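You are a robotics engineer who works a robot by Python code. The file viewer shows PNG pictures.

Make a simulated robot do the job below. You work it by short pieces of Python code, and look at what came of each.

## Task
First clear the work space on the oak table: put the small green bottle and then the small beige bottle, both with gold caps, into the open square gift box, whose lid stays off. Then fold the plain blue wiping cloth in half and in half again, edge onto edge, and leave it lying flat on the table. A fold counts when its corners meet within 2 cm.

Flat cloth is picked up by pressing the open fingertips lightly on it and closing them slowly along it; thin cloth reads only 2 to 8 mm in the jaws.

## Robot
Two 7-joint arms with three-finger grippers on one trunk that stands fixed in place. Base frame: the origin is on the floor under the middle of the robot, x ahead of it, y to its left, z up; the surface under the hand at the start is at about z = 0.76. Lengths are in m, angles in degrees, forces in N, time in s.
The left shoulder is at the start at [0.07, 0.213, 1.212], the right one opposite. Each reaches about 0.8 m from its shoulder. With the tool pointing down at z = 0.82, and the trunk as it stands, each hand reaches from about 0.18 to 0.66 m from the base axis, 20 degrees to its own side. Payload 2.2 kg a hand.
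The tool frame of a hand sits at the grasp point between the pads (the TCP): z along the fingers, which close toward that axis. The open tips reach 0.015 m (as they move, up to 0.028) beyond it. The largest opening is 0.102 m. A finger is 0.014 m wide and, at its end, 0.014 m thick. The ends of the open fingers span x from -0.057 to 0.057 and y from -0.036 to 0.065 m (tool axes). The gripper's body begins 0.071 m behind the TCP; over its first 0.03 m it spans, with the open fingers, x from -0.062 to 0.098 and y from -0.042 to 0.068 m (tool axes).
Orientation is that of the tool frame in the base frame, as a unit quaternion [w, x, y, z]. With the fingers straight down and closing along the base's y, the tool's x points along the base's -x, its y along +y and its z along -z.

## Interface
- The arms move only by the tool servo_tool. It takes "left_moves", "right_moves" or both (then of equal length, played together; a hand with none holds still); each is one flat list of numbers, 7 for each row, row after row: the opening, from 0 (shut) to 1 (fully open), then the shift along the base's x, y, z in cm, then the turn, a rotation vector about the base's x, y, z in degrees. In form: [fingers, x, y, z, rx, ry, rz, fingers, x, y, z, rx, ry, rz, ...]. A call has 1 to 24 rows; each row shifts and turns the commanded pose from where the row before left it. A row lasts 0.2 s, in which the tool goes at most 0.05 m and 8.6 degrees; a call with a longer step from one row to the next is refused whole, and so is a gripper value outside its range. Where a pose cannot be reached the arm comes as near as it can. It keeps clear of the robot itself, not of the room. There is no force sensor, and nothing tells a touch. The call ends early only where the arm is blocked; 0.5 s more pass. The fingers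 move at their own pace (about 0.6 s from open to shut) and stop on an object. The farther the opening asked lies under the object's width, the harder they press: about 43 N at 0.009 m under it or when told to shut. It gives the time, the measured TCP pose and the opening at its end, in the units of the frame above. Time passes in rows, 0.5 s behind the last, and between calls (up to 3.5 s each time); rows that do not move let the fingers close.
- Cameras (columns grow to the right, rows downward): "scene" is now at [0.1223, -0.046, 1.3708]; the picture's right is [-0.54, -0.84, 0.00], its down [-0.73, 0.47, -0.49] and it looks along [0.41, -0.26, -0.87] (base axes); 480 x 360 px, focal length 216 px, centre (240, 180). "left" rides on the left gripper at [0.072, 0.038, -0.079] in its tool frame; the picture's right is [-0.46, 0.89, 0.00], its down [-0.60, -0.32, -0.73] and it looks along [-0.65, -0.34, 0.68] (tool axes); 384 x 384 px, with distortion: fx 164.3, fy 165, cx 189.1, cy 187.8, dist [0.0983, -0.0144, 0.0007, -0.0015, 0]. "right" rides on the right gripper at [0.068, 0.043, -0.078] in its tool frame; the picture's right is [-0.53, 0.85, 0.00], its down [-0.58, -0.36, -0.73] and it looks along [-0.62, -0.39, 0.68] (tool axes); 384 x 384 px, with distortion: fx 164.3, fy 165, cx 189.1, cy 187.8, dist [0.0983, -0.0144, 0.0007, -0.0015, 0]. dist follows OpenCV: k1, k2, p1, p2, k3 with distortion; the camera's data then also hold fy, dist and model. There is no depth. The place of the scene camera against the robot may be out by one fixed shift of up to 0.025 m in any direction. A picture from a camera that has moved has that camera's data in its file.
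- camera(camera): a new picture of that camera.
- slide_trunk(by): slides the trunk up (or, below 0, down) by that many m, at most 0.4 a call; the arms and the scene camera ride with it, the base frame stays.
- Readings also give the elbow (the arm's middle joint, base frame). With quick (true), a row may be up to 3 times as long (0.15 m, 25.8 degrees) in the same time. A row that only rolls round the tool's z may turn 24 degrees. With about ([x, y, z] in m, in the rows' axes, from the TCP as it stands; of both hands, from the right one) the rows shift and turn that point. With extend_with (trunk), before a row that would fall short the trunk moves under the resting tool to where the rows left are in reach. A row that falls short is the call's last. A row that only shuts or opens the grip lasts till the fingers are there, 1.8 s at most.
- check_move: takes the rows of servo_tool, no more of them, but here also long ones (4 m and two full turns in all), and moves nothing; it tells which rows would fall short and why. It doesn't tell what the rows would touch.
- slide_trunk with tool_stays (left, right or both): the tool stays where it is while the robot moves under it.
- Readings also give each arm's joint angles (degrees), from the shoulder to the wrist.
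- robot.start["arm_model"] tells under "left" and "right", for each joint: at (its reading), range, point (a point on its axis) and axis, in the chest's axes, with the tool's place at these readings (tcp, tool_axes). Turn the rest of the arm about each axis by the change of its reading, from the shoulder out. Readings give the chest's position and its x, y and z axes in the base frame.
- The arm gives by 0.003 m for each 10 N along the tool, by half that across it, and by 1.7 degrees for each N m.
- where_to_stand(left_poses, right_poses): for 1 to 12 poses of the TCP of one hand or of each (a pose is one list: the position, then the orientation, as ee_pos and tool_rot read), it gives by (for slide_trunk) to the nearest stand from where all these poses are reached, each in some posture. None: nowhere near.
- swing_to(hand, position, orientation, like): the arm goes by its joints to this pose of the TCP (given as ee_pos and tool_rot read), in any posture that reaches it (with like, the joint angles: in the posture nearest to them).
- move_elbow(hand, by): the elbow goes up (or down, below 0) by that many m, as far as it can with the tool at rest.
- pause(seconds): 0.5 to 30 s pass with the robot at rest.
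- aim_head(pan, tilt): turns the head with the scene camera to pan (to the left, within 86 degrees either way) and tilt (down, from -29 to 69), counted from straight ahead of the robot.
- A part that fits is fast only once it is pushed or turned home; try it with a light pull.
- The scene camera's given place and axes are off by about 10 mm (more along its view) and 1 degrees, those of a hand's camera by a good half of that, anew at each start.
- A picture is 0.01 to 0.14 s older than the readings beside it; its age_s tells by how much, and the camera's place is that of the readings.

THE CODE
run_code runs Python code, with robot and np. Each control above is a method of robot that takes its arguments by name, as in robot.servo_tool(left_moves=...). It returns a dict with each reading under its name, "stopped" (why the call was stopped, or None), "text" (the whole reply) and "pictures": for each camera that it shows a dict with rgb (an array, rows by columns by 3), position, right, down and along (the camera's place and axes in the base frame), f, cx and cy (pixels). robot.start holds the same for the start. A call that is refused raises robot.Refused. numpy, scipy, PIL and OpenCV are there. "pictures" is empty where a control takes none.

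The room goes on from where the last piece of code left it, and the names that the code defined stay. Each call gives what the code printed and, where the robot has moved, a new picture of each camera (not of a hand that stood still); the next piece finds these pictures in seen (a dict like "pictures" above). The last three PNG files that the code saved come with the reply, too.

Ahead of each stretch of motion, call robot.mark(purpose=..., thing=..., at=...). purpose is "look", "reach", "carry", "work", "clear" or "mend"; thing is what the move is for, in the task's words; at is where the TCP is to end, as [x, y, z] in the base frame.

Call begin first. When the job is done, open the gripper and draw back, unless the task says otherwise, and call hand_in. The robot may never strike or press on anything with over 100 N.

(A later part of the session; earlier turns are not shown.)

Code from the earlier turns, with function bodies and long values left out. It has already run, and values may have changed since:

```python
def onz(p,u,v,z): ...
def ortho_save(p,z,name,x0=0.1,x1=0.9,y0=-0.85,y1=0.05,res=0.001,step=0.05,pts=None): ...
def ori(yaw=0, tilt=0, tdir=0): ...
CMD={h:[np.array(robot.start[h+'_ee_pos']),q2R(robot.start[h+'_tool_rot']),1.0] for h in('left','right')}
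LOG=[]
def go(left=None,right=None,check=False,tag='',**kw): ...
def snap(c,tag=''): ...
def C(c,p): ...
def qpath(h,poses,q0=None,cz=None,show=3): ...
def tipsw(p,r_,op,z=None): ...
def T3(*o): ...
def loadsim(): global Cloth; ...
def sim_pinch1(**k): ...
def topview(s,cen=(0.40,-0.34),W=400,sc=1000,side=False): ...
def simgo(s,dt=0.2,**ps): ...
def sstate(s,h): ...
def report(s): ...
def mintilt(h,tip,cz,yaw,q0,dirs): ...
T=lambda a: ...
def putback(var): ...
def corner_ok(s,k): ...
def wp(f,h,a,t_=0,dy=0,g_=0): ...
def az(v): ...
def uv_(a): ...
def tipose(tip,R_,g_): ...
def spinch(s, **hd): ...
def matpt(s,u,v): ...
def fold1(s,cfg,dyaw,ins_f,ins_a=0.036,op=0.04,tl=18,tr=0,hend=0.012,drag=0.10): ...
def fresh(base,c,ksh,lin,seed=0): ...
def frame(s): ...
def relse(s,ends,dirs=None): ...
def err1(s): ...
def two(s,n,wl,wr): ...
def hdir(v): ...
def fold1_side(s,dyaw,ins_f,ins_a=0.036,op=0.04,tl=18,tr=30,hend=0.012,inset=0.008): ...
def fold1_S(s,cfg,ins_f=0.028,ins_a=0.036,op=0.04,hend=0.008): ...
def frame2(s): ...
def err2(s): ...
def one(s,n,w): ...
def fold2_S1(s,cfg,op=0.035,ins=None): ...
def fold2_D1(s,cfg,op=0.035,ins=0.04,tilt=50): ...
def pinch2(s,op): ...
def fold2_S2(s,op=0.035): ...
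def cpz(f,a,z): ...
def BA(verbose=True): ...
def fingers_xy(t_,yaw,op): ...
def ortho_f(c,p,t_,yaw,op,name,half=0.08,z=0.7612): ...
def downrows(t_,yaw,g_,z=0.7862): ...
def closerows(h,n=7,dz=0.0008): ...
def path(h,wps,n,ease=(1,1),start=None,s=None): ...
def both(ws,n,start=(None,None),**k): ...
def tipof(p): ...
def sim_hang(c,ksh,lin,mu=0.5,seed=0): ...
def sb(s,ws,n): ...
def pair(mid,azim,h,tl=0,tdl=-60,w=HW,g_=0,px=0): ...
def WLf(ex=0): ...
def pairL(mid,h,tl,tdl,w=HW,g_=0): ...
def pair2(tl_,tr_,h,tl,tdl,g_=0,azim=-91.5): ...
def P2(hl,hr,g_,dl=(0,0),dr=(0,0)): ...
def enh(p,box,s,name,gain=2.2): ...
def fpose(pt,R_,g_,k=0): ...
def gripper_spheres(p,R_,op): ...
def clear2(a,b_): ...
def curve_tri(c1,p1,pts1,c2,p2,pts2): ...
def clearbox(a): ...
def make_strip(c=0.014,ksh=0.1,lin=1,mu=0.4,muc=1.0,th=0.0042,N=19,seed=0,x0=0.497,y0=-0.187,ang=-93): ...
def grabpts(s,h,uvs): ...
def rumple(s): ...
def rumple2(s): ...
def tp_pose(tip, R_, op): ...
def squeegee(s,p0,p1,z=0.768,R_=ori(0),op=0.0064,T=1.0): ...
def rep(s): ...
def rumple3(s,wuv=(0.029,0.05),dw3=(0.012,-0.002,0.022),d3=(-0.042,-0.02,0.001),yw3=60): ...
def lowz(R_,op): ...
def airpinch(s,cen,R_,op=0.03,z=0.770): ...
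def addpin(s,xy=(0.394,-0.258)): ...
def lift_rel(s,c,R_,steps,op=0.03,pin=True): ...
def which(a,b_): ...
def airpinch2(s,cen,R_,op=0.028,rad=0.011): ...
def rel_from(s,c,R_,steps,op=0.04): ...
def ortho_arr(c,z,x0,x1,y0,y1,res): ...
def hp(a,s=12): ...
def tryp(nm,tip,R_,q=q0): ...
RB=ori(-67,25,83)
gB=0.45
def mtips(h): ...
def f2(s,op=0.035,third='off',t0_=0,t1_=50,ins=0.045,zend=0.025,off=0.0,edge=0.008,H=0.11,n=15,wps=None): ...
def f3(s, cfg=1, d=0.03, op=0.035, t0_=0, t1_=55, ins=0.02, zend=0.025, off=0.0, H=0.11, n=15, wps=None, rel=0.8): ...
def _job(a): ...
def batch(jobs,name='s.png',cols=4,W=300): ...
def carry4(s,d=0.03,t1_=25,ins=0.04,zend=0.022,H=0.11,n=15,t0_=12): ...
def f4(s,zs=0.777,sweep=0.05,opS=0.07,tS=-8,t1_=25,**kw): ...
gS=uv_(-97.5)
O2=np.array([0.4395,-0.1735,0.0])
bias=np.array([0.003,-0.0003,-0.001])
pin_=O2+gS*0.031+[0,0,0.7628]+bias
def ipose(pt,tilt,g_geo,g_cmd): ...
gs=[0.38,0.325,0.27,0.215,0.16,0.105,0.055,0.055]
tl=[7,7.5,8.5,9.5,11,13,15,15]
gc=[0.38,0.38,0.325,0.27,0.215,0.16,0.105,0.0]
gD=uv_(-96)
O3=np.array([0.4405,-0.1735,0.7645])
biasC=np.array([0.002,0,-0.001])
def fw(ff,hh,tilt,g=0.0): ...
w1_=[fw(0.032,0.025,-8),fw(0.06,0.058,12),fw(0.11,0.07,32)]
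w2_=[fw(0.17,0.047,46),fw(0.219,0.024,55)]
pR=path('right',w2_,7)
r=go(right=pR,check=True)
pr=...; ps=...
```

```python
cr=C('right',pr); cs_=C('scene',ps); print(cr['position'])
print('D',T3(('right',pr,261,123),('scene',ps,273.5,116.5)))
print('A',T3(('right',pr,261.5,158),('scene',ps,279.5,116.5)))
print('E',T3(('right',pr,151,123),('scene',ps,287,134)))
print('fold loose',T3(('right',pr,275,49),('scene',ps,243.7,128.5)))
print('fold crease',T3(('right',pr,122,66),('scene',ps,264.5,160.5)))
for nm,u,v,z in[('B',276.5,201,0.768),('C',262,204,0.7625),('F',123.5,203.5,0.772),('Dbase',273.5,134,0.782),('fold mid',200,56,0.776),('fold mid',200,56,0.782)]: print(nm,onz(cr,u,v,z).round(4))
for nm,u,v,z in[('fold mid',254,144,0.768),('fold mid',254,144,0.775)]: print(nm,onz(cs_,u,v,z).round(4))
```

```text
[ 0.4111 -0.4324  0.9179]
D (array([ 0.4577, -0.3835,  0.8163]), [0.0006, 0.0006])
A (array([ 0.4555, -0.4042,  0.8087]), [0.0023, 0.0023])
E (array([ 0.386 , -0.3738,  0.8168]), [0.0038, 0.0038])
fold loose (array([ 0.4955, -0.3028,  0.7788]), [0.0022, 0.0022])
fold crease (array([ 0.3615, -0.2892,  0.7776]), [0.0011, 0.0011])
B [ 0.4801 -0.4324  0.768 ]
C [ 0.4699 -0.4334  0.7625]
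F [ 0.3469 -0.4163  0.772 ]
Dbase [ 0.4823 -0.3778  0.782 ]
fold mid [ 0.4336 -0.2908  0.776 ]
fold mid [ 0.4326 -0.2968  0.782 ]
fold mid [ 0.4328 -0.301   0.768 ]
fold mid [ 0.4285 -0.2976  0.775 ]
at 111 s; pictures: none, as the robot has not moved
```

```python
def rpose(mid,tilt,g_geo,g_cmd=None):
    R_=ori(-67,tilt,84); t=tipsw(np.zeros(3),R_,max(g_geo*0.102-0.002,0.0056)); return (np.array(mid)-t[:2].mean(0),R_,g_geo if g_cmd is None else g_cmd)
m0=tipsw(CMD['right'][0],CMD['right'][1],0.0056)[:2].mean(0); print(m0)
pR=[rpose(m0+gD*0.004,55,0),rpose(m0+gD*0.008,55,0),rpose(m0+gD*0.009+[0,0,0.001],54,0,0),
    rpose(m0+gD*0.011+[0,0,0.004],49,0.17,0.12),rpose(m0+gD*0.015+[0,0,0.005],42,0.25,0.2),rpose(m0+gD*0.020+[0,0,0.004],35,0.32,0.28),rpose(m0+gD*0.025+[0,0,0.002],28,0.36,0.36)]
for p in pR: print(tipsw(p[0],p[1],max(p[2]*0.102-0.002,0.0056))[[0,2]].round(4).tolist(),p[2])
r=go(right=pR,check=True)
if 'every row is in reach' in r['text']:
    robot.mark(purpose='work',thing='blue wiping cloth',at=pR[-1][0].tolist())
    go(right=pR); print(mtips('right').round(4))
    ps=snap('scene'); pr=snap('right')
    enh(pr,(80,20,320,240),4,'r.png'); enh(ps,(225,100,330,180),9,'s.png'); ortho_save(C('right',pr),0.772,'l.png',0.32,0.54,-0.48,-0.26,0.00025,0.02)
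```

```text
[ 0.42   -0.3885  0.7915]
[[0.428, -0.3935, 0.7914], [0.4184, -0.4008, 0.7795]] 0
[[0.4276, -0.3974, 0.7914], [0.418, -0.4048, 0.7795]] 0
[[0.4275, -0.3984, 0.7924], [0.4179, -0.406, 0.7806]] 0
[[0.4292, -0.4015, 0.7944], [0.4172, -0.4121, 0.7808]] 0.12
[[0.4322, -0.406, 0.7955], [0.416, -0.4223, 0.7794]] 0.2
[[0.4352, -0.4113, 0.7948], [0.4147, -0.434, 0.7775]] 0.28
[[0.4383, -0.4159, 0.7933], [0.4134, -0.4454, 0.7764]] 0.36
right_moves 7 max step 0.46 7.0
every row is in reach
right pos [ 0.4152 -0.438   0.813 ] err mm [ 0.5 -0.9  0.5] rot err [0.  0.1 0.2] open 0.0348 q [62.6, 81.2, -79.6, 81.1, -62.2, 72.5, -122.4]
stopped None t 113.2 chest [-0.0005, -0.0006, 1.1129]
[[ 0.4388 -0.4167  0.7938]
 [ 0.3968 -0.4118  0.7942]
 [ 0.4139 -0.4463  0.7768]]
at 113 s; pictures: scene, right, r.png, s.png, l.png
```

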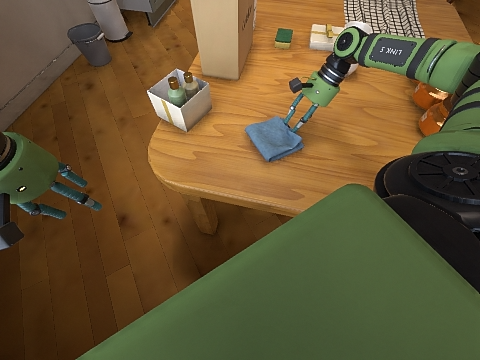

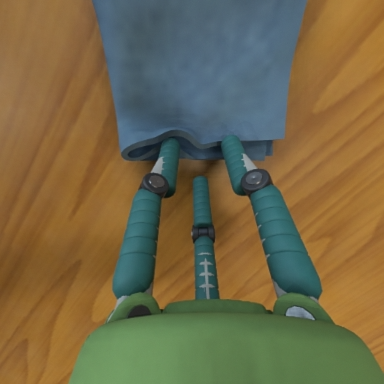

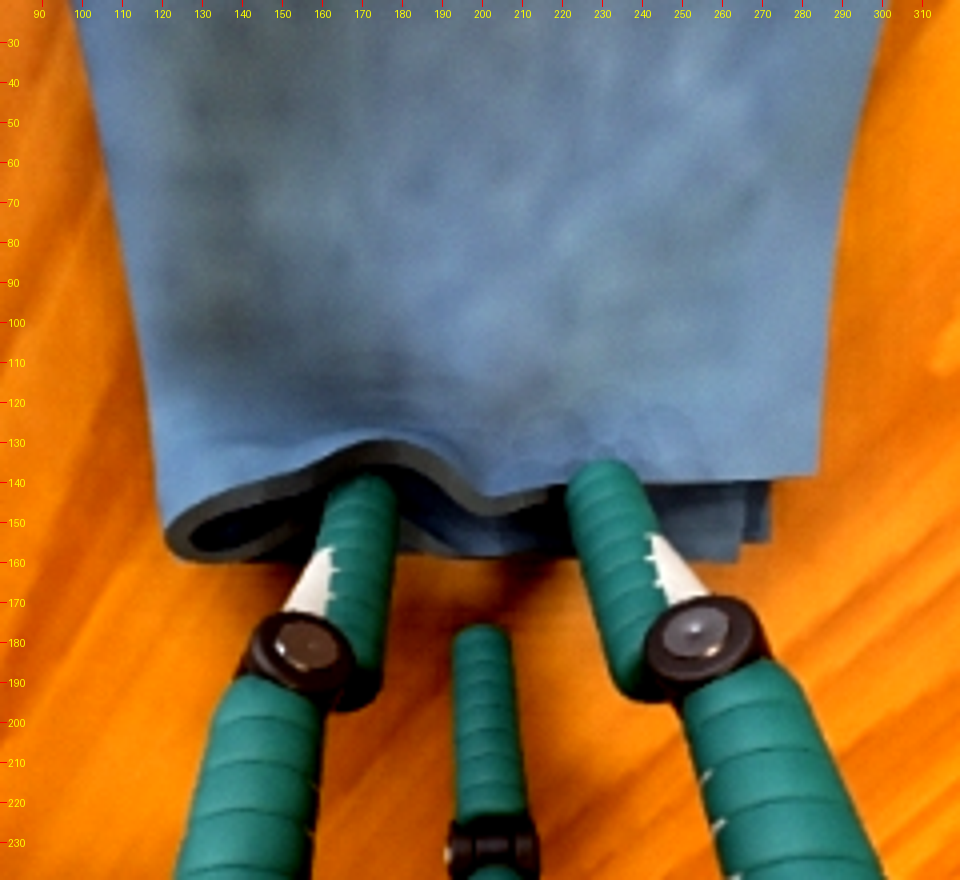

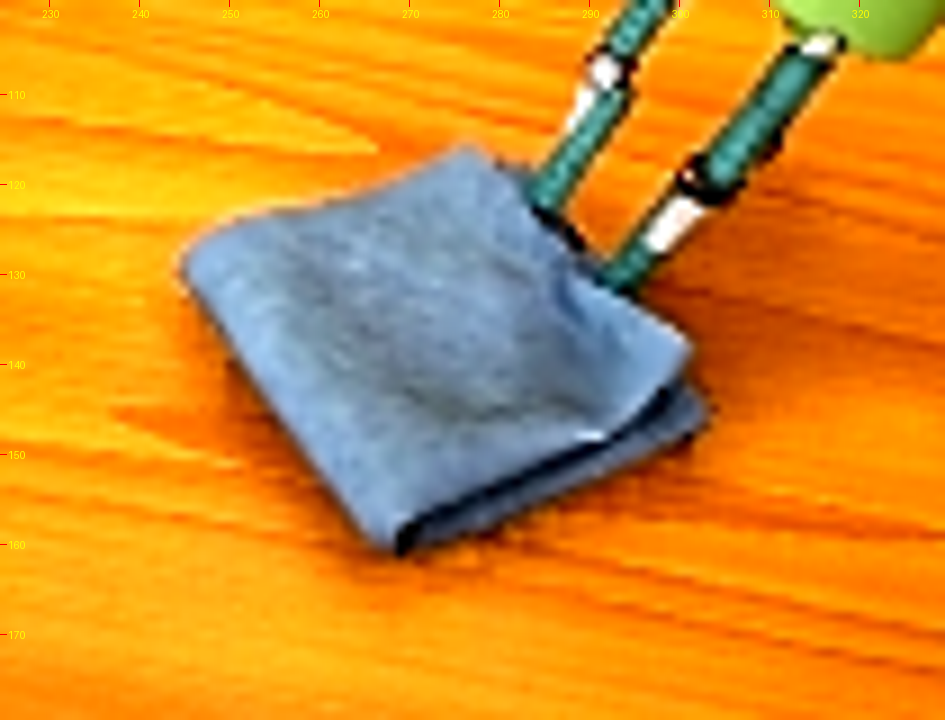

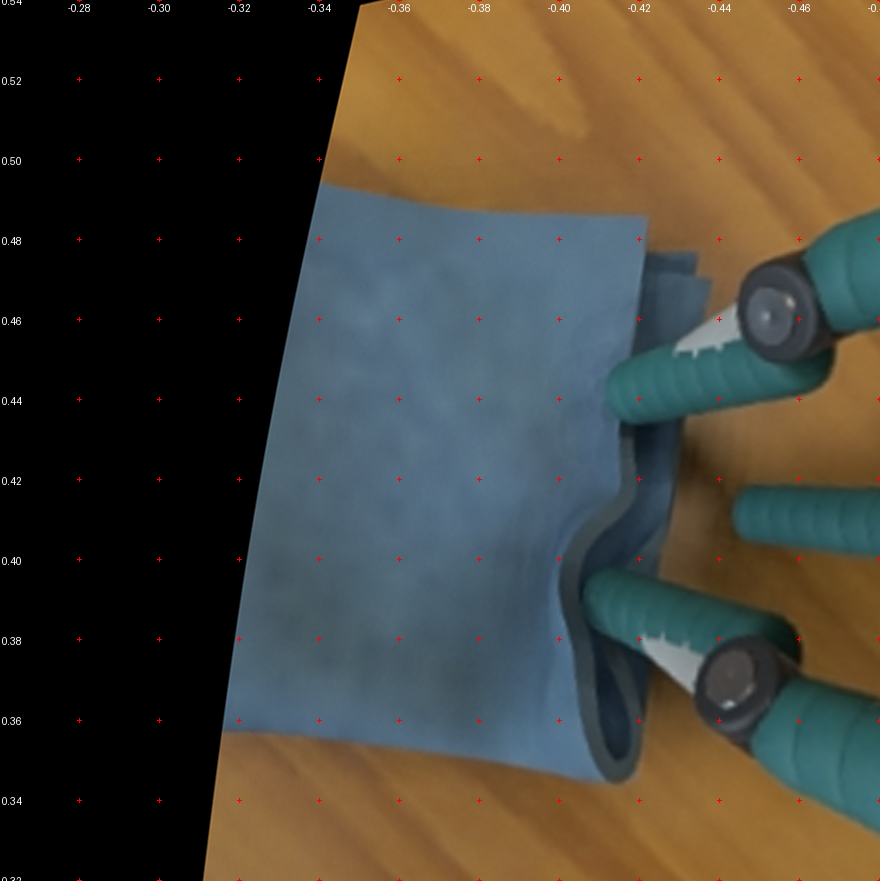

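```python
m1=m0+gD*0.025+[0,0,0.002]
pR=path('right',[rpose(m1+gD*0.022+[0,0,0.002],30,0.38),rpose(m1+gD*0.04+[0.004,0,0.02],36,0.45),rpose(m1+gD*0.047+[0.012,0,0.045],42,0.5)],7)
r=go(right=pR,check=True)
if 'every row is in reach' in r['text']:
    robot.mark(purpose='clear',thing='blue wiping cloth',at=pR[-1][0].tolist())
    go(right=pR); print(mtips('right').round(4))
    ps=snap('scene'); pr=snap('right')
    enh(pr,(100,0,300,170),5,'r.png'); enh(ps,(225,100,330,180),9,'s.png'); ortho_save(C('right',pr),0.772,'l.png',0.32,0.54,-0.48,-0.26,0.00025,0.02)
```

```text
right_moves 7 max step 1.44 3.2
every row is in reach
right pos [ 0.419  -0.4911  0.8498] err mm [-2.  -0.7  1. ] rot err [-0.1 -0.   0.1] open 0.0493 q [68.8, 75.0, -83.6, 52.1, -46.0, 90.9, -141.9]
stopped None t 115.2 chest [0.0006, 0.0005, 1.1107]
[[ 0.4496 -0.464   0.8392]
 [ 0.3952 -0.4577  0.8398]
 [ 0.418  -0.4959  0.8078]]
at 115 s; pictures: scene, right, r.png, s.png, l.png
```

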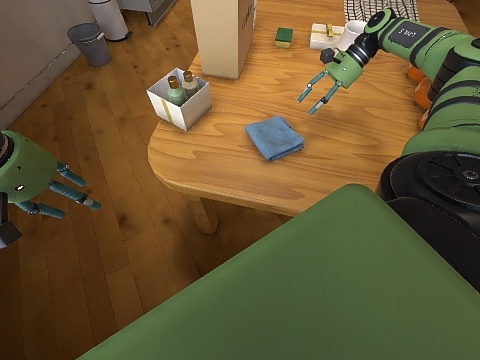

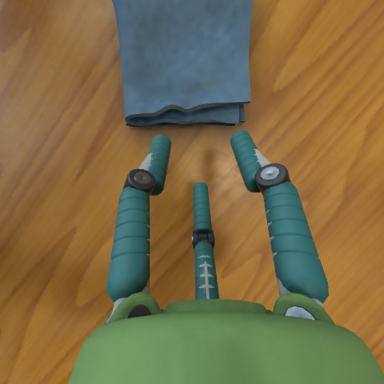

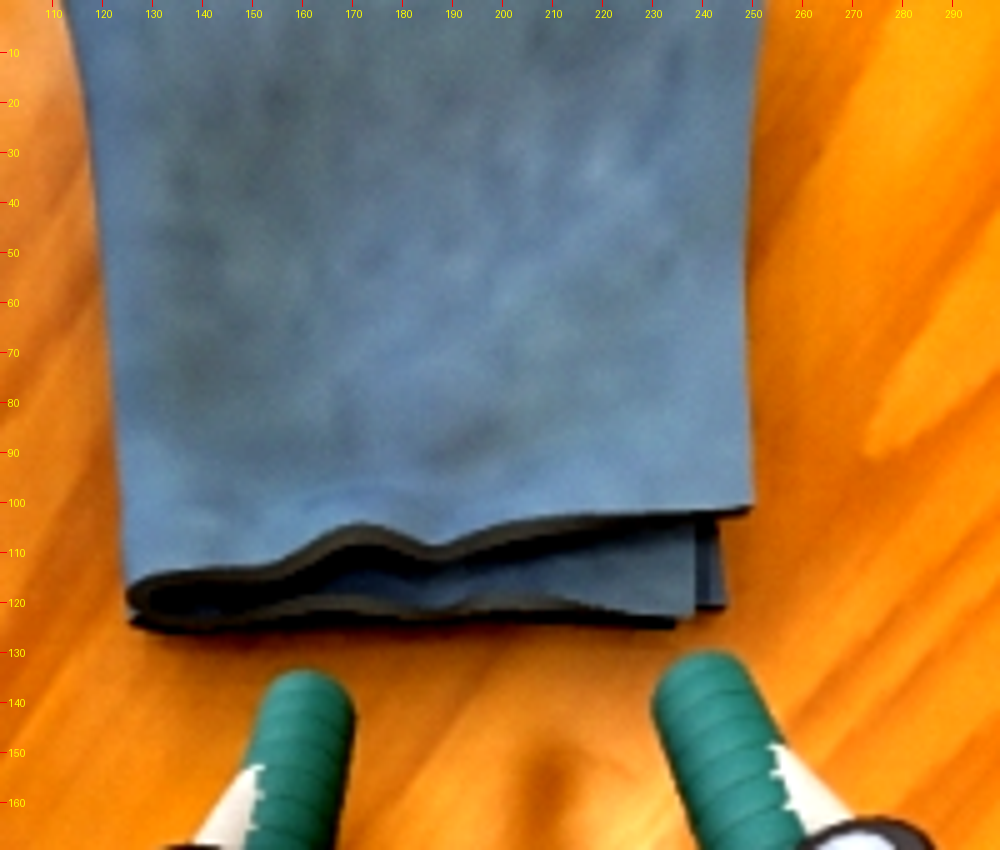

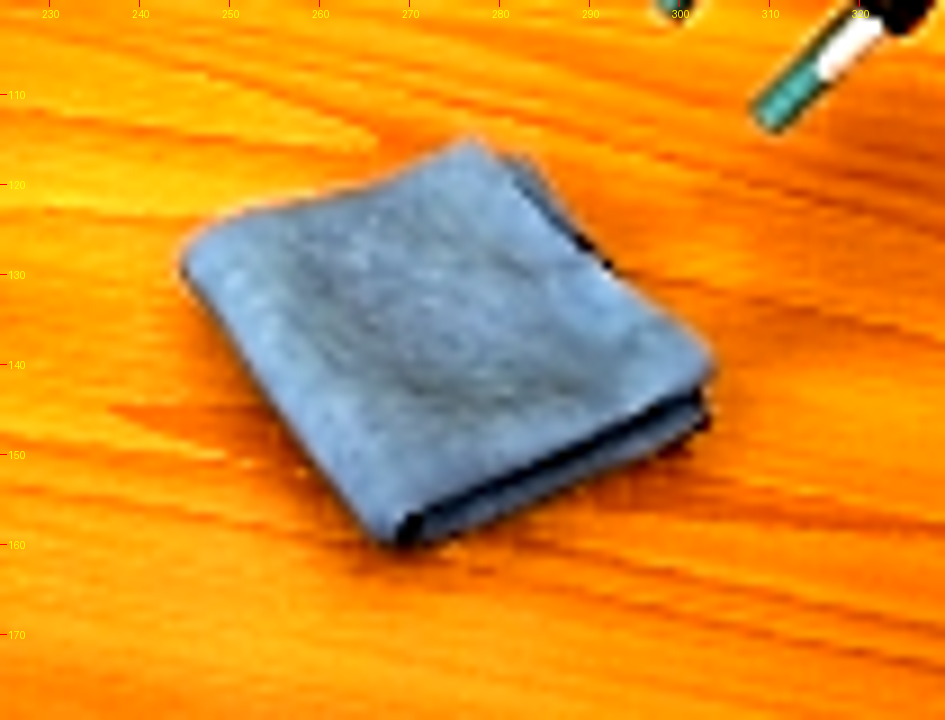

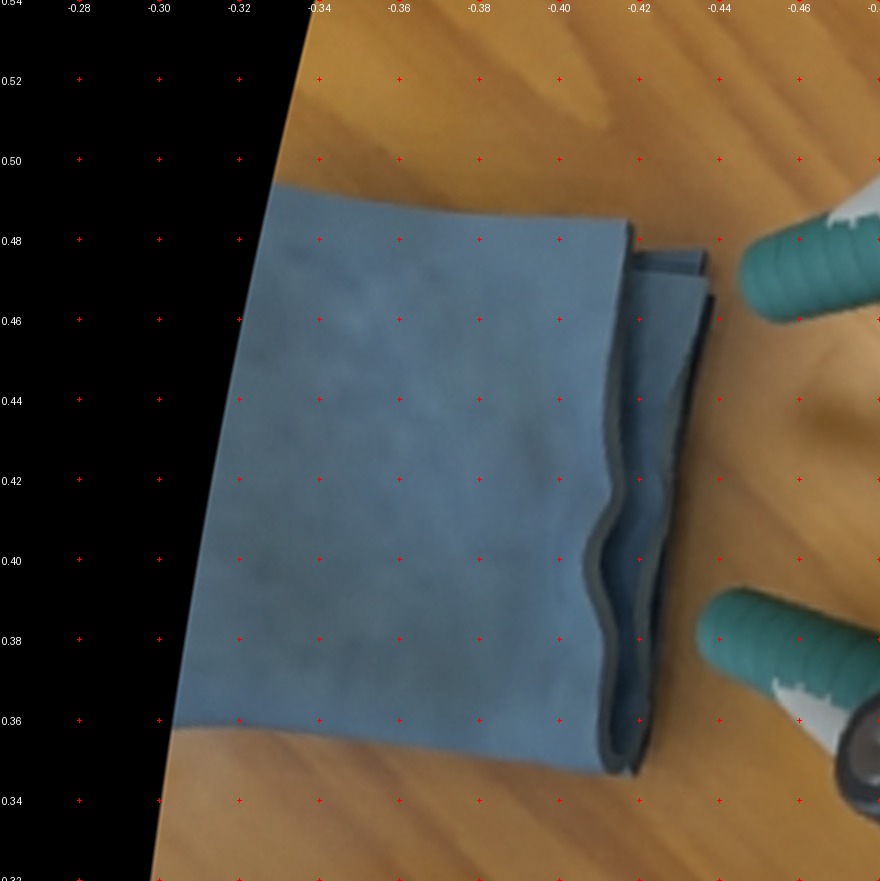

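```python
rp=[(i,LOG[i][2]['time']) for i in range(len(LOG)) if LOG[i][0]=='right'][-4:]; print(rp)
pA_=[LOG[i][1] for i,t in rp if abs(t-113.2)<0.2][-1]; pB_=pr
enh(pA_,(245,120,300,170),18,'l.png'); enh(pB_,(215,85,270,135),18,'r.png'); enh(ps,(262,105,297,135),28,'s.png')
```

```text
[(117, 109.2), (120, 111.2), (122, 113.2), (124, 115.2)]
at 115 s; pictures: l.png, r.png, s.png
```

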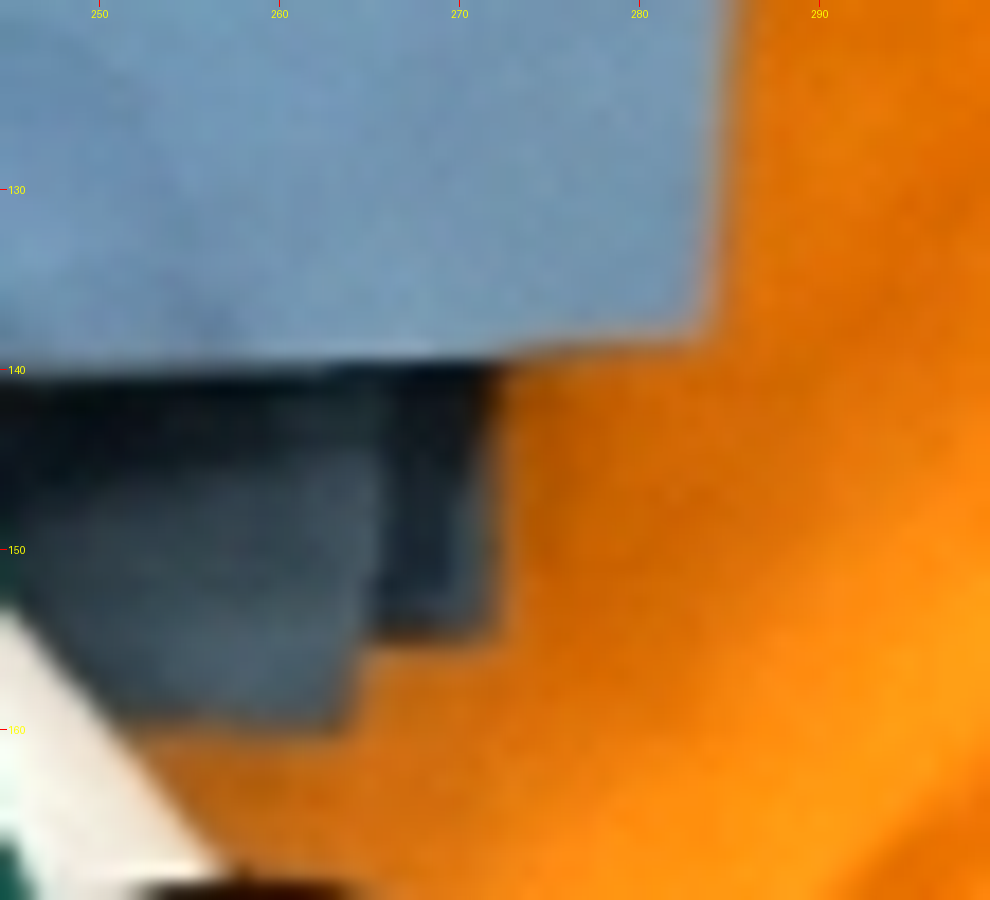

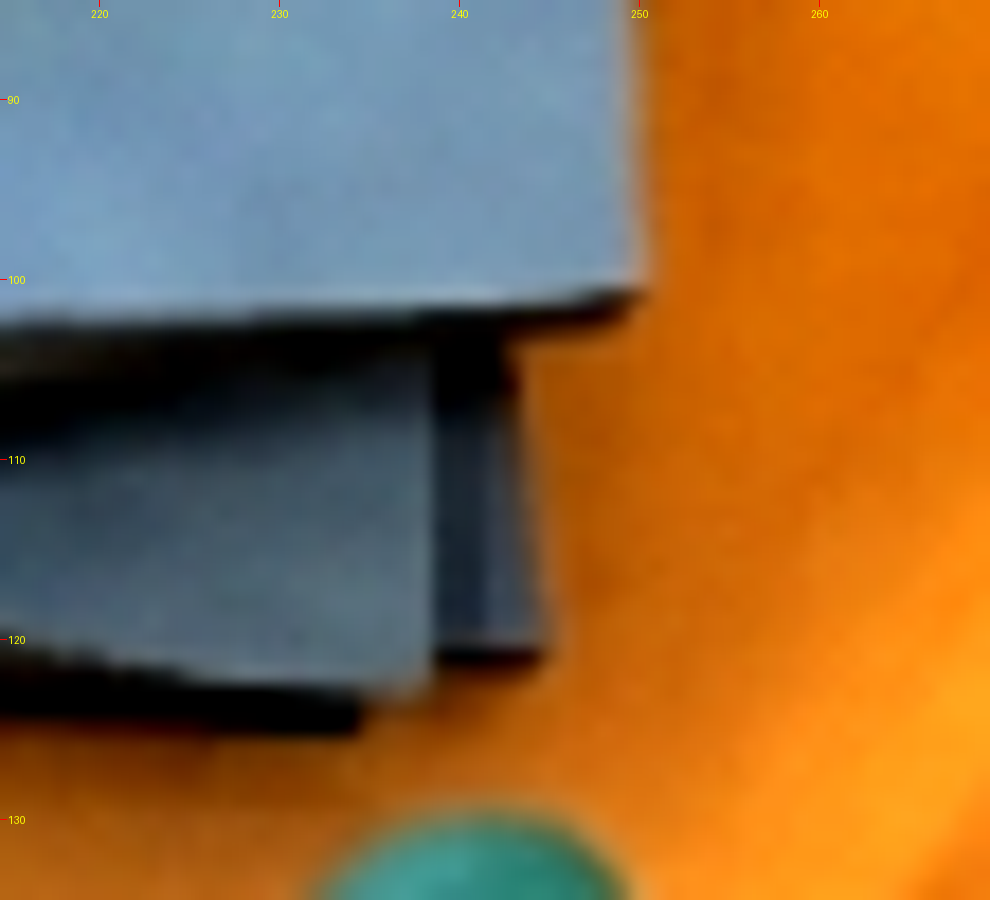

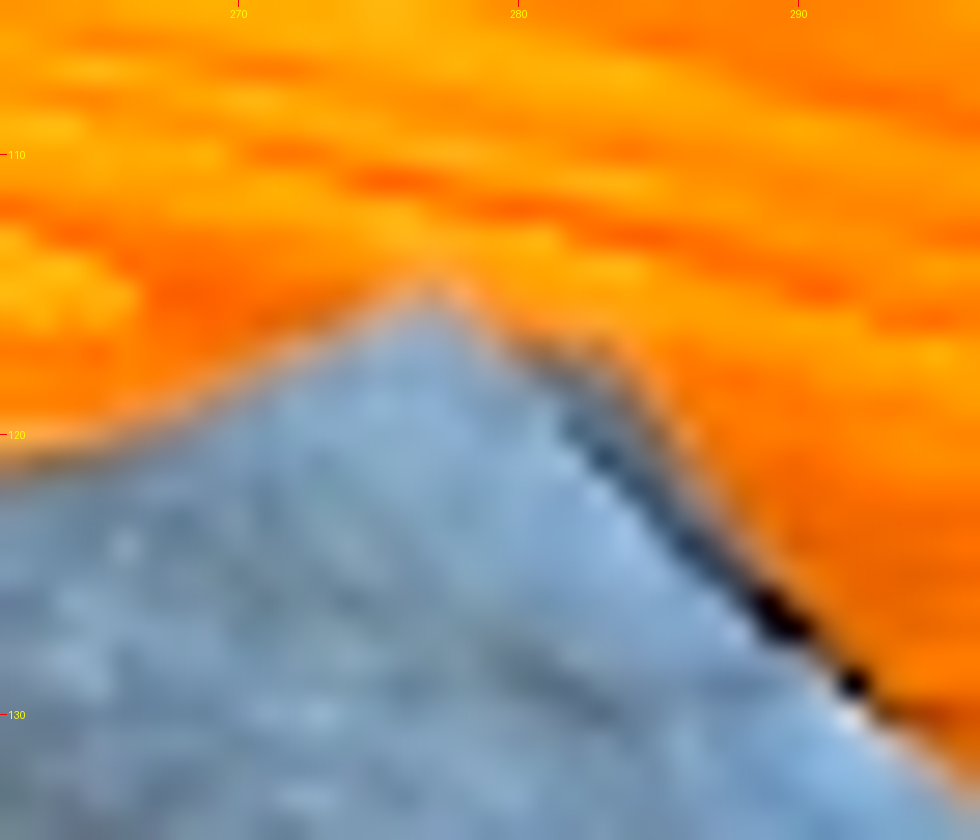

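```python
cr=C('right',pr); cs_=C('scene',ps)
print('D rr',T3(('right',pA_,284,138.5),('right',pB_,250.3,100.7)),'rs',T3(('right',pB_,250.3,100.7),('scene',ps,277,114.6)))
print('A rr',T3(('right',pA_,264,160.3),('right',pB_,238.5,122.8)),'rs',T3(('right',pB_,238.5,122.8),('scene',ps,283,116.7)))
print('B rr',T3(('right',pA_,272.2,155.2),('right',pB_,244.8,120.3)))
print('B z.768',onz(cr,244.8,120.3,0.768).round(4),'C',onz(cr,234.5,125.3,0.759).round(4))
print('E',T3(('right',pB_,124.7,117.5),('scene',ps,304,139.7)),'F',onz(cr,125.5,123.5,0.768).round(4))
print('tunnel',T3(('right',pB_,171,104),('scene',ps,293,131)))
```

```text
D rr (array([ 0.4811, -0.4208,  0.7828]), [0.0001, 0.0001]) rs (array([ 0.4813, -0.4205,  0.7816]), [0.0004, 0.0004])
A rr (array([ 0.47  , -0.4374,  0.7738]), [0.0002, 0.0002]) rs (array([ 0.4699, -0.4374,  0.7733]), [0.0005, 0.0005])
B rr (array([ 0.4782, -0.4349,  0.7697]), [0.0001, 0.0001])
B z.768 [ 0.4788 -0.4345  0.768 ] C [ 0.4695 -0.4355  0.759 ]
E (array([ 0.3532, -0.4194,  0.7912]), [0.0008, 0.0008]) F [ 0.3448 -0.4165  0.768 ]
tunnel (array([ 0.3993, -0.4141,  0.789 ]), [0.003, 0.003])
at 115 s; pictures: none, as the robot has not moved
```

```python
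bR=np.array([0.002,0.0004,-0.0011])
d0_=np.array([0.463,-0.402,0.7778])+bR; d1_=d0_+[-0.0095,-0.015,0]
pA=path('right',[fpose([0.445,-0.445,0.81],ori(-67,32,83),0.47,2),fpose(d0_+[0,-0.003,0.016],RB,gB,2),fpose(d0_,RB,gB,2)],9)
pB=path('right',[fpose(d1_,RB,gB,2)],5,start=list(pA[-1]))
pR=pA+pB
for p in pA: print(tipsw(p[0],p[1],0.044)[2].round(3),end=' ')
r=go(right=pR,check=True)
if 'every row is in reach' in r['text']:
    robot.mark(purpose='work',thing='blue wiping cloth',at=pR[-1][0].tolist())
    go(right=pR); print(mtips('right').round(4))
    ps=snap('scene'); pr=snap('right')
    enh(pr,(60,60,300,260),4,'r.png'); enh(ps,(225,100,330,180),9,'s.png'); ortho_save(C('right',pr),0.775,'l.png',0.32,0.54,-0.48,-0.26,0.00025,0.02)
```

```text
[ 0.423 -0.488  0.809] [ 0.428 -0.478  0.809] [ 0.435 -0.463  0.81 ] [ 0.443 -0.448  0.81 ] [ 0.451 -0.433  0.809] [ 0.46  -0.416  0.803] [ 0.465 -0.405  0.794] [ 0.465 -0.402  0.784] [ 0.465 -0.401  0.777] right_moves 14 max step 2.18 3.03
every row is in reach
right pos [ 0.4576 -0.4011  0.8169] err mm [0.3 1.  2.5] rot err [-0.  -0.1  0.1] open 0.0445 q [70.7, 74.4, -84.6, 81.2, -67.4, 71.5, -113.5]
stopped None t 118.5 chest [0.0006, 0.0006, 1.1107]
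[[ 0.4858 -0.3792  0.7977]
 [ 0.4355 -0.3732  0.7977]
 [ 0.4559 -0.4157  0.7792]]
at 118 s; pictures: scene, right, r.png, s.png, l.png
```

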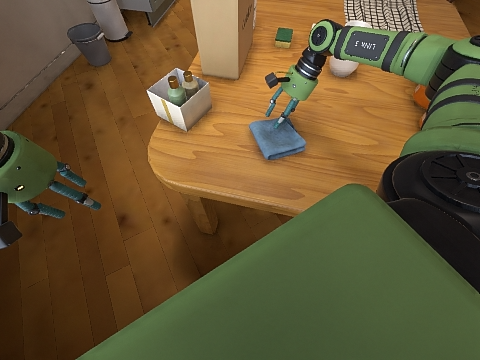

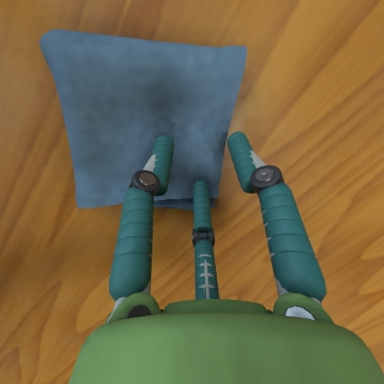

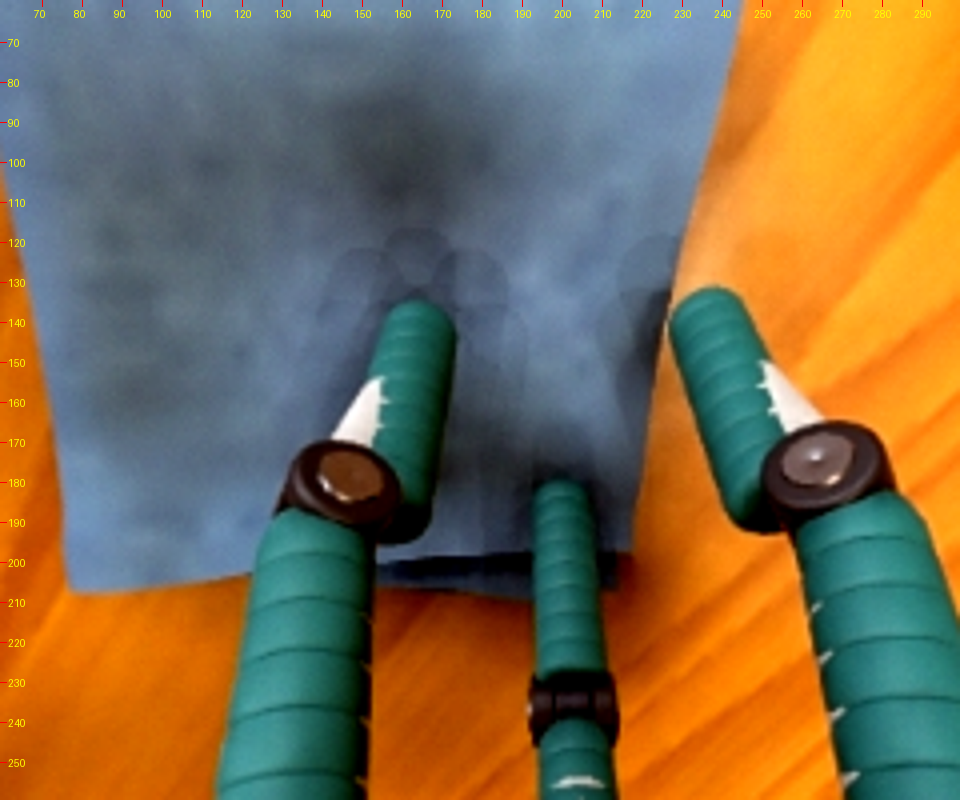

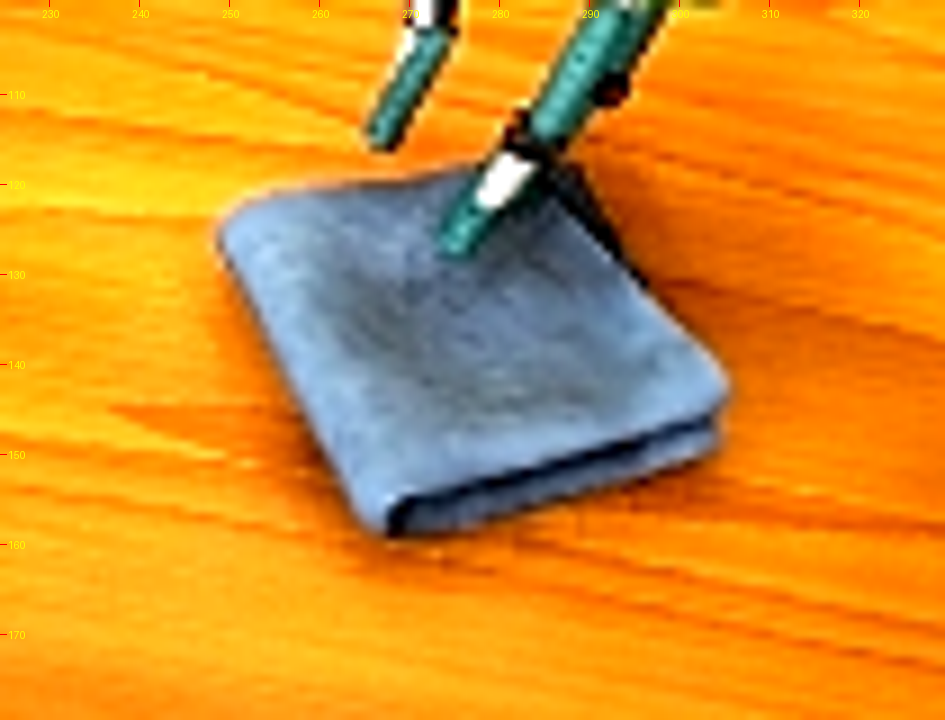

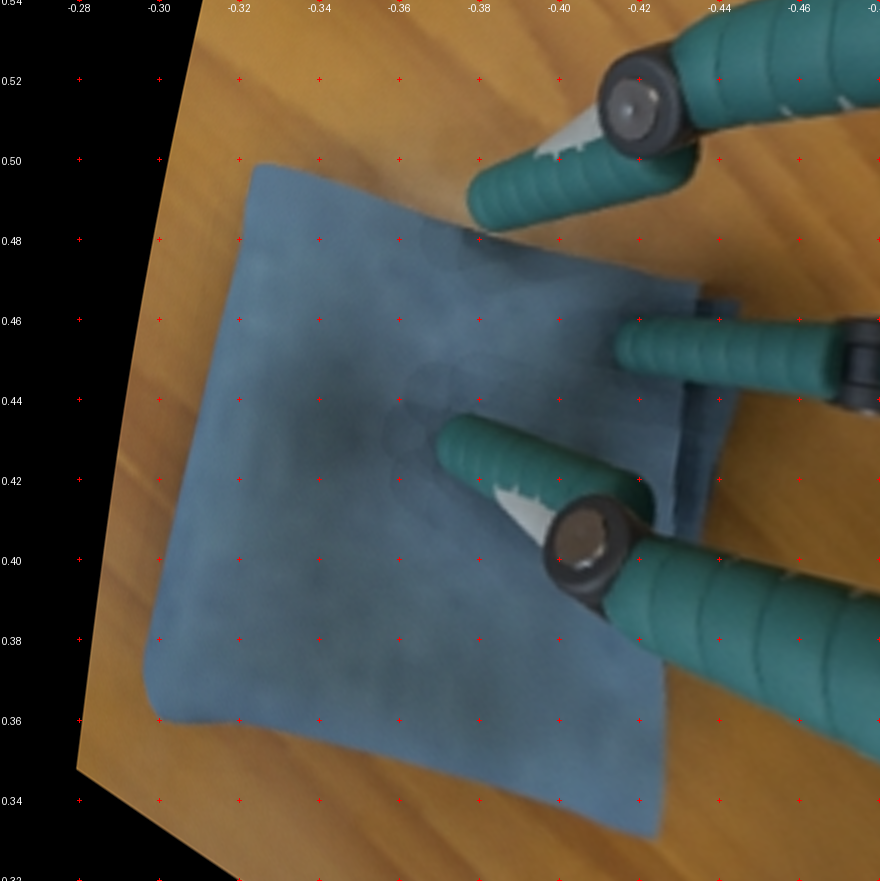

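```python
pR=path('right',[fpose(d1_+[0,-0.001,0.018],RB,gB,2),fpose([0.445,-0.465,0.815],ori(-67,34,83),0.52,2),fpose([0.44,-0.525,0.82],ori(-67,44,84),0.6,2)],9)
qs_=qpath('right',pR,show=8)
r=go(right=pR,check=True)
if 'every row is in reach' in r['text']:
    robot.mark(purpose='clear',thing='blue wiping cloth',at=pR[-1][0].tolist())
    go(right=pR); print(mtips('right').round(4))
    ps=snap('scene'); pr=snap('right')
    enh(pr,(90,10,260,140),6,'r.png'); enh(ps,(225,100,330,180),9,'s.png'); ortho_save(C('right',pr),0.772,'l.png',0.32,0.54,-0.48,-0.26,0.00025,0.02)
```

```text
0 [ 0.457 -0.402  0.822] [  71.   74.  -84.   81.  -68.   72. -113.] 0.0 0.0 elbow [ 0.17 -0.5   1.18]
8 [ 0.441 -0.518  0.866] [  74.   58.  -81.   15.  -52.  108. -154.] 0.0001 0.0 elbow [ 0.25 -0.45  1.17]
right_moves 9 max step 2.39 3.17
every row is in reach
right pos [ 0.44   -0.5178  0.867 ] err mm [-1.4  0.3  1.3] rot err [ 0.1 -0.3  0.1] open 0.0587 q [72.7, 60.7, -78.7, 20.3, -52.9, 106.1, -152.1]
stopped None t 121.0 chest [0.0007, 0.0005, 1.1107]
[[ 0.475  -0.4891  0.8593]
 [ 0.4124 -0.4818  0.8598]
 [ 0.4389 -0.5243  0.8216]]
at 121 s; pictures: scene, right, r.png, s.png, l.png
```

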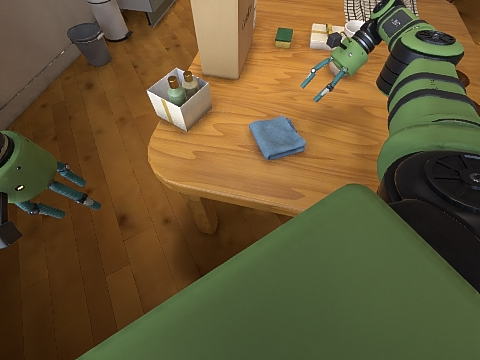

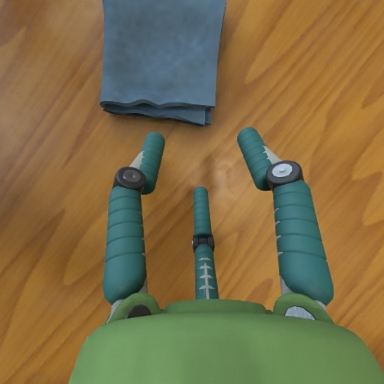

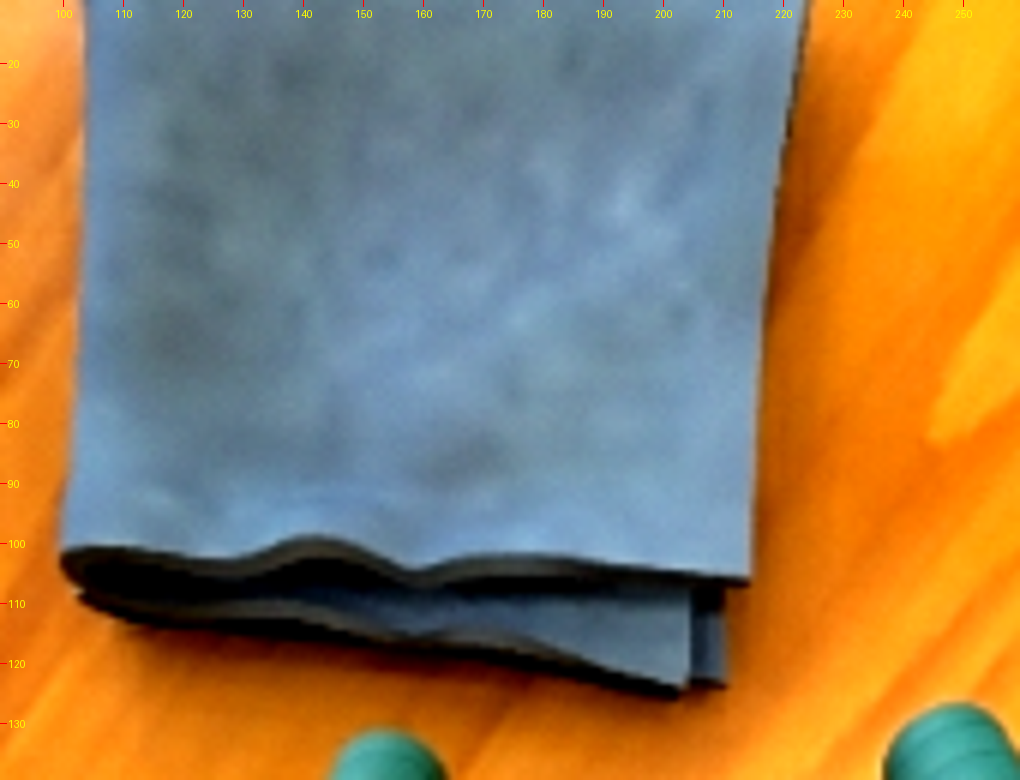

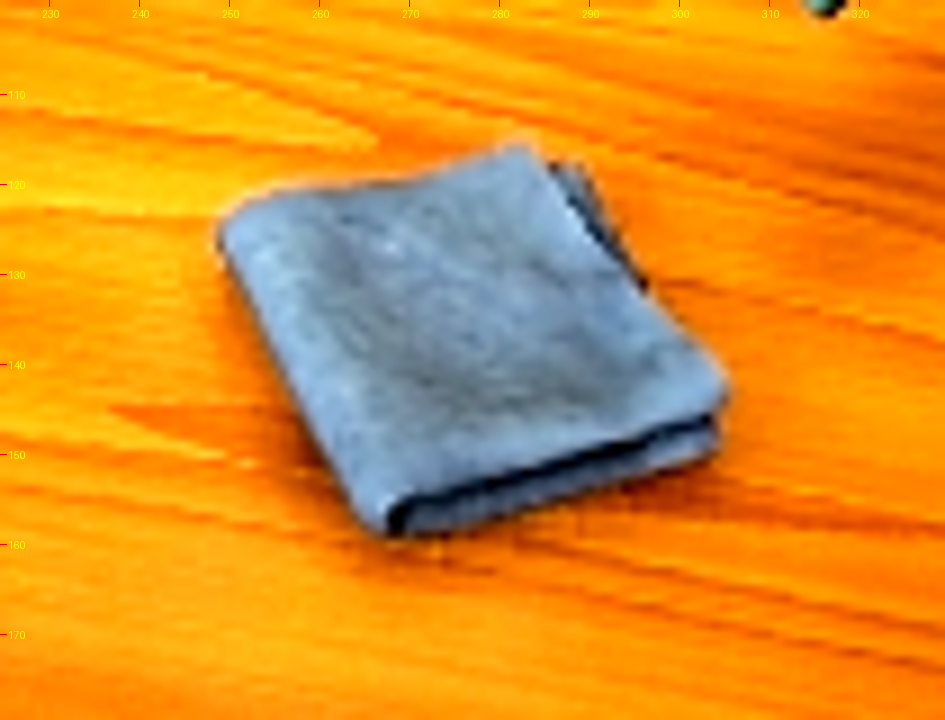

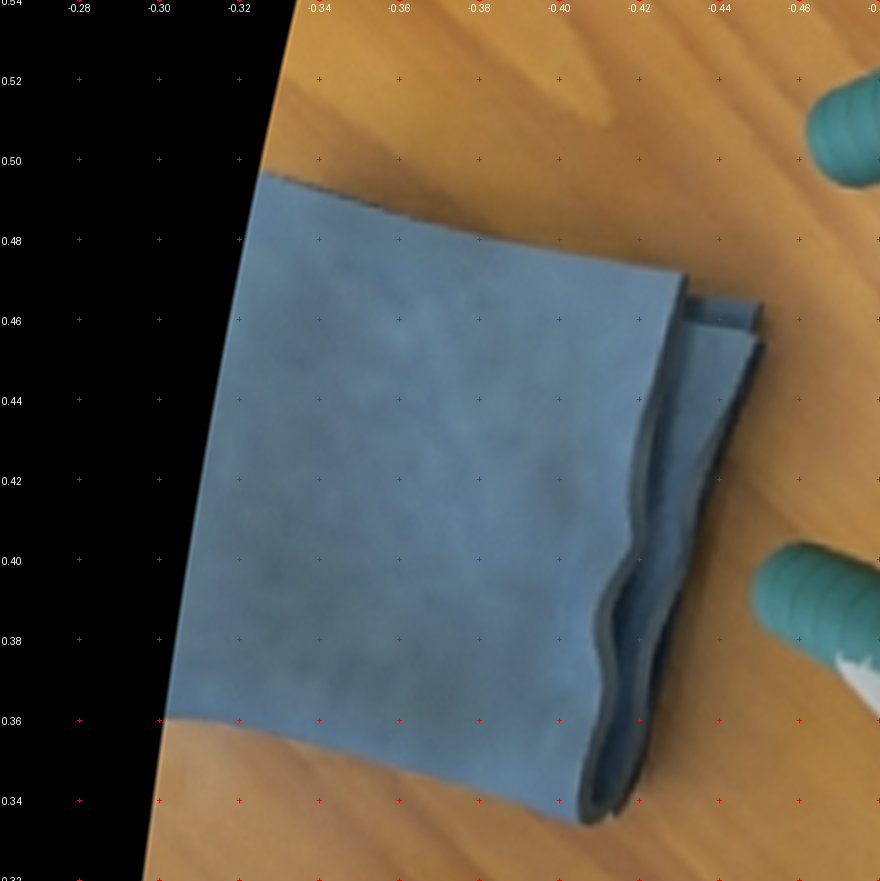

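```python
def corners_now(pr,ps,uvD,uvA,uvB,uvC,sD=None):
    cr=C('right',pr)
    D_=onz(cr,*uvD,0.7822) ; A_=onz(cr,*uvA,0.7737); B_=onz(cr,*uvB,0.769); C_=onz(cr,*uvC,0.759)
    if sD: print('D tri',T3(('right',pr,*uvD),('scene',ps,*sD)))
    P={'A':A_,'B':B_,'C':C_,'D':D_}
    for k,v in P.items(): print(k,v.round(4))
    print({a+b:round(float(np.linalg.norm((P[a]-P[b])[:2]))*100,2) for a in P for b in P if a<b}); return P
enh(pr,(185,90,235,140),18,'r.png')
P1=corners_now(pr,ps,(214.5,105.7),(204.3,123.7),(210.3,122.5),(202.8,126),(282.3,115.2))
```

```text
D tri (array([ 0.4704, -0.4338,  0.7808]), [0.0001, 0.0001])
A [ 0.4566 -0.4493  0.7737]
B [ 0.4645 -0.4476  0.769 ]
C [ 0.4556 -0.4472  0.759 ]
D [ 0.47   -0.4344  0.7822]
{'AB': 0.82, 'AC': 0.23, 'AD': 2.01, 'BC': 0.89, 'BD': 1.43, 'CD': 1.92}
at 121 s; pictures: r.png
```

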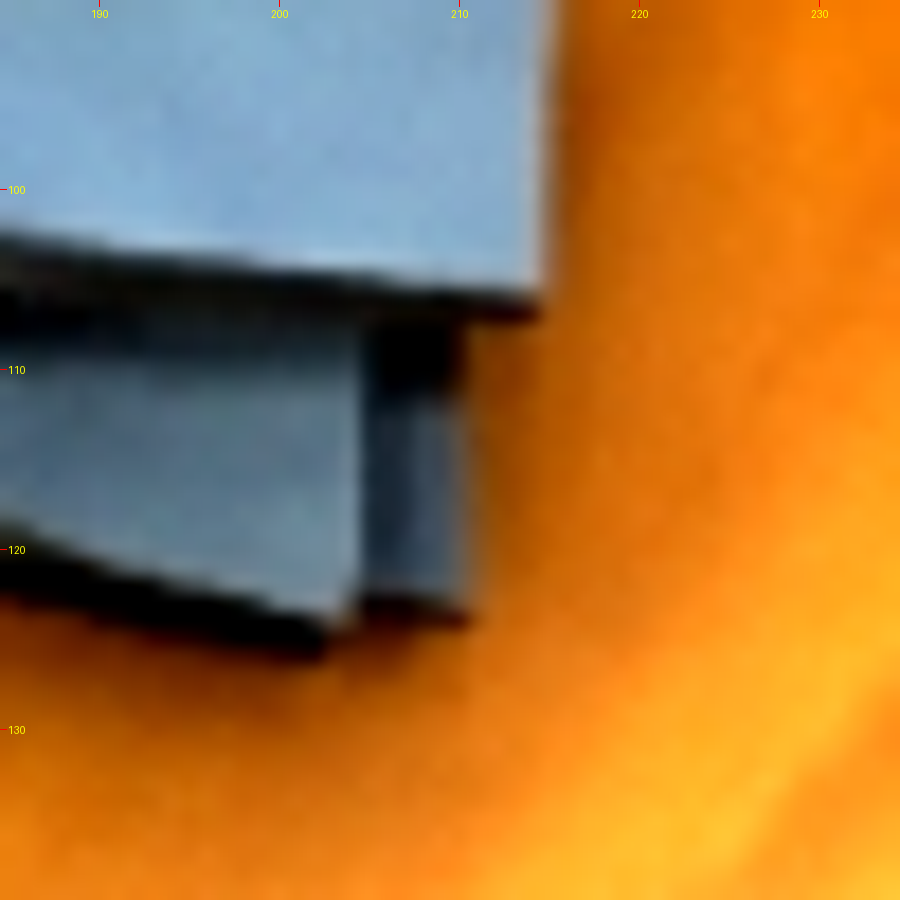

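```python
e0=np.array([0.457,-0.412,0.7826])+bR
pR=path('right',[fpose([0.448,-0.46,0.808],ori(-67,32,83),0.5,2),fpose(e0+[0,-0.004,0.013],RB,gB,2),fpose(e0,RB,gB,2)],9)
r=go(right=pR,check=True)
if 'every row is in reach' in r['text']:
    robot.mark(purpose='mend',thing='blue wiping cloth',at=pR[-1][0].tolist())
    go(right=pR); print(mtips('right').round(4))
    ps=snap('scene'); pr=snap('right'); prT0=pr; psT0=ps
    enh(pr,(150,150,250,240),9,'r.png')
```

```text
right_moves 9 max step 2.23 3.24
every row is in reach
right pos [ 0.4605 -0.3972  0.8216] err mm [-0.3 -0.1  2.4] rot err [-0.  -0.1 -0. ] open 0.0435 q [70.9, 73.7, -84.1, 81.3, -67.9, 72.0, -112.3]
stopped None t 123.3 chest [0.0007, -0.0, 1.1133]
[[ 0.4883 -0.3756  0.8023]
 [ 0.4389 -0.3695  0.8023]
 [ 0.4588 -0.4113  0.7841]]
at 123 s; pictures: scene, right, r.png
```

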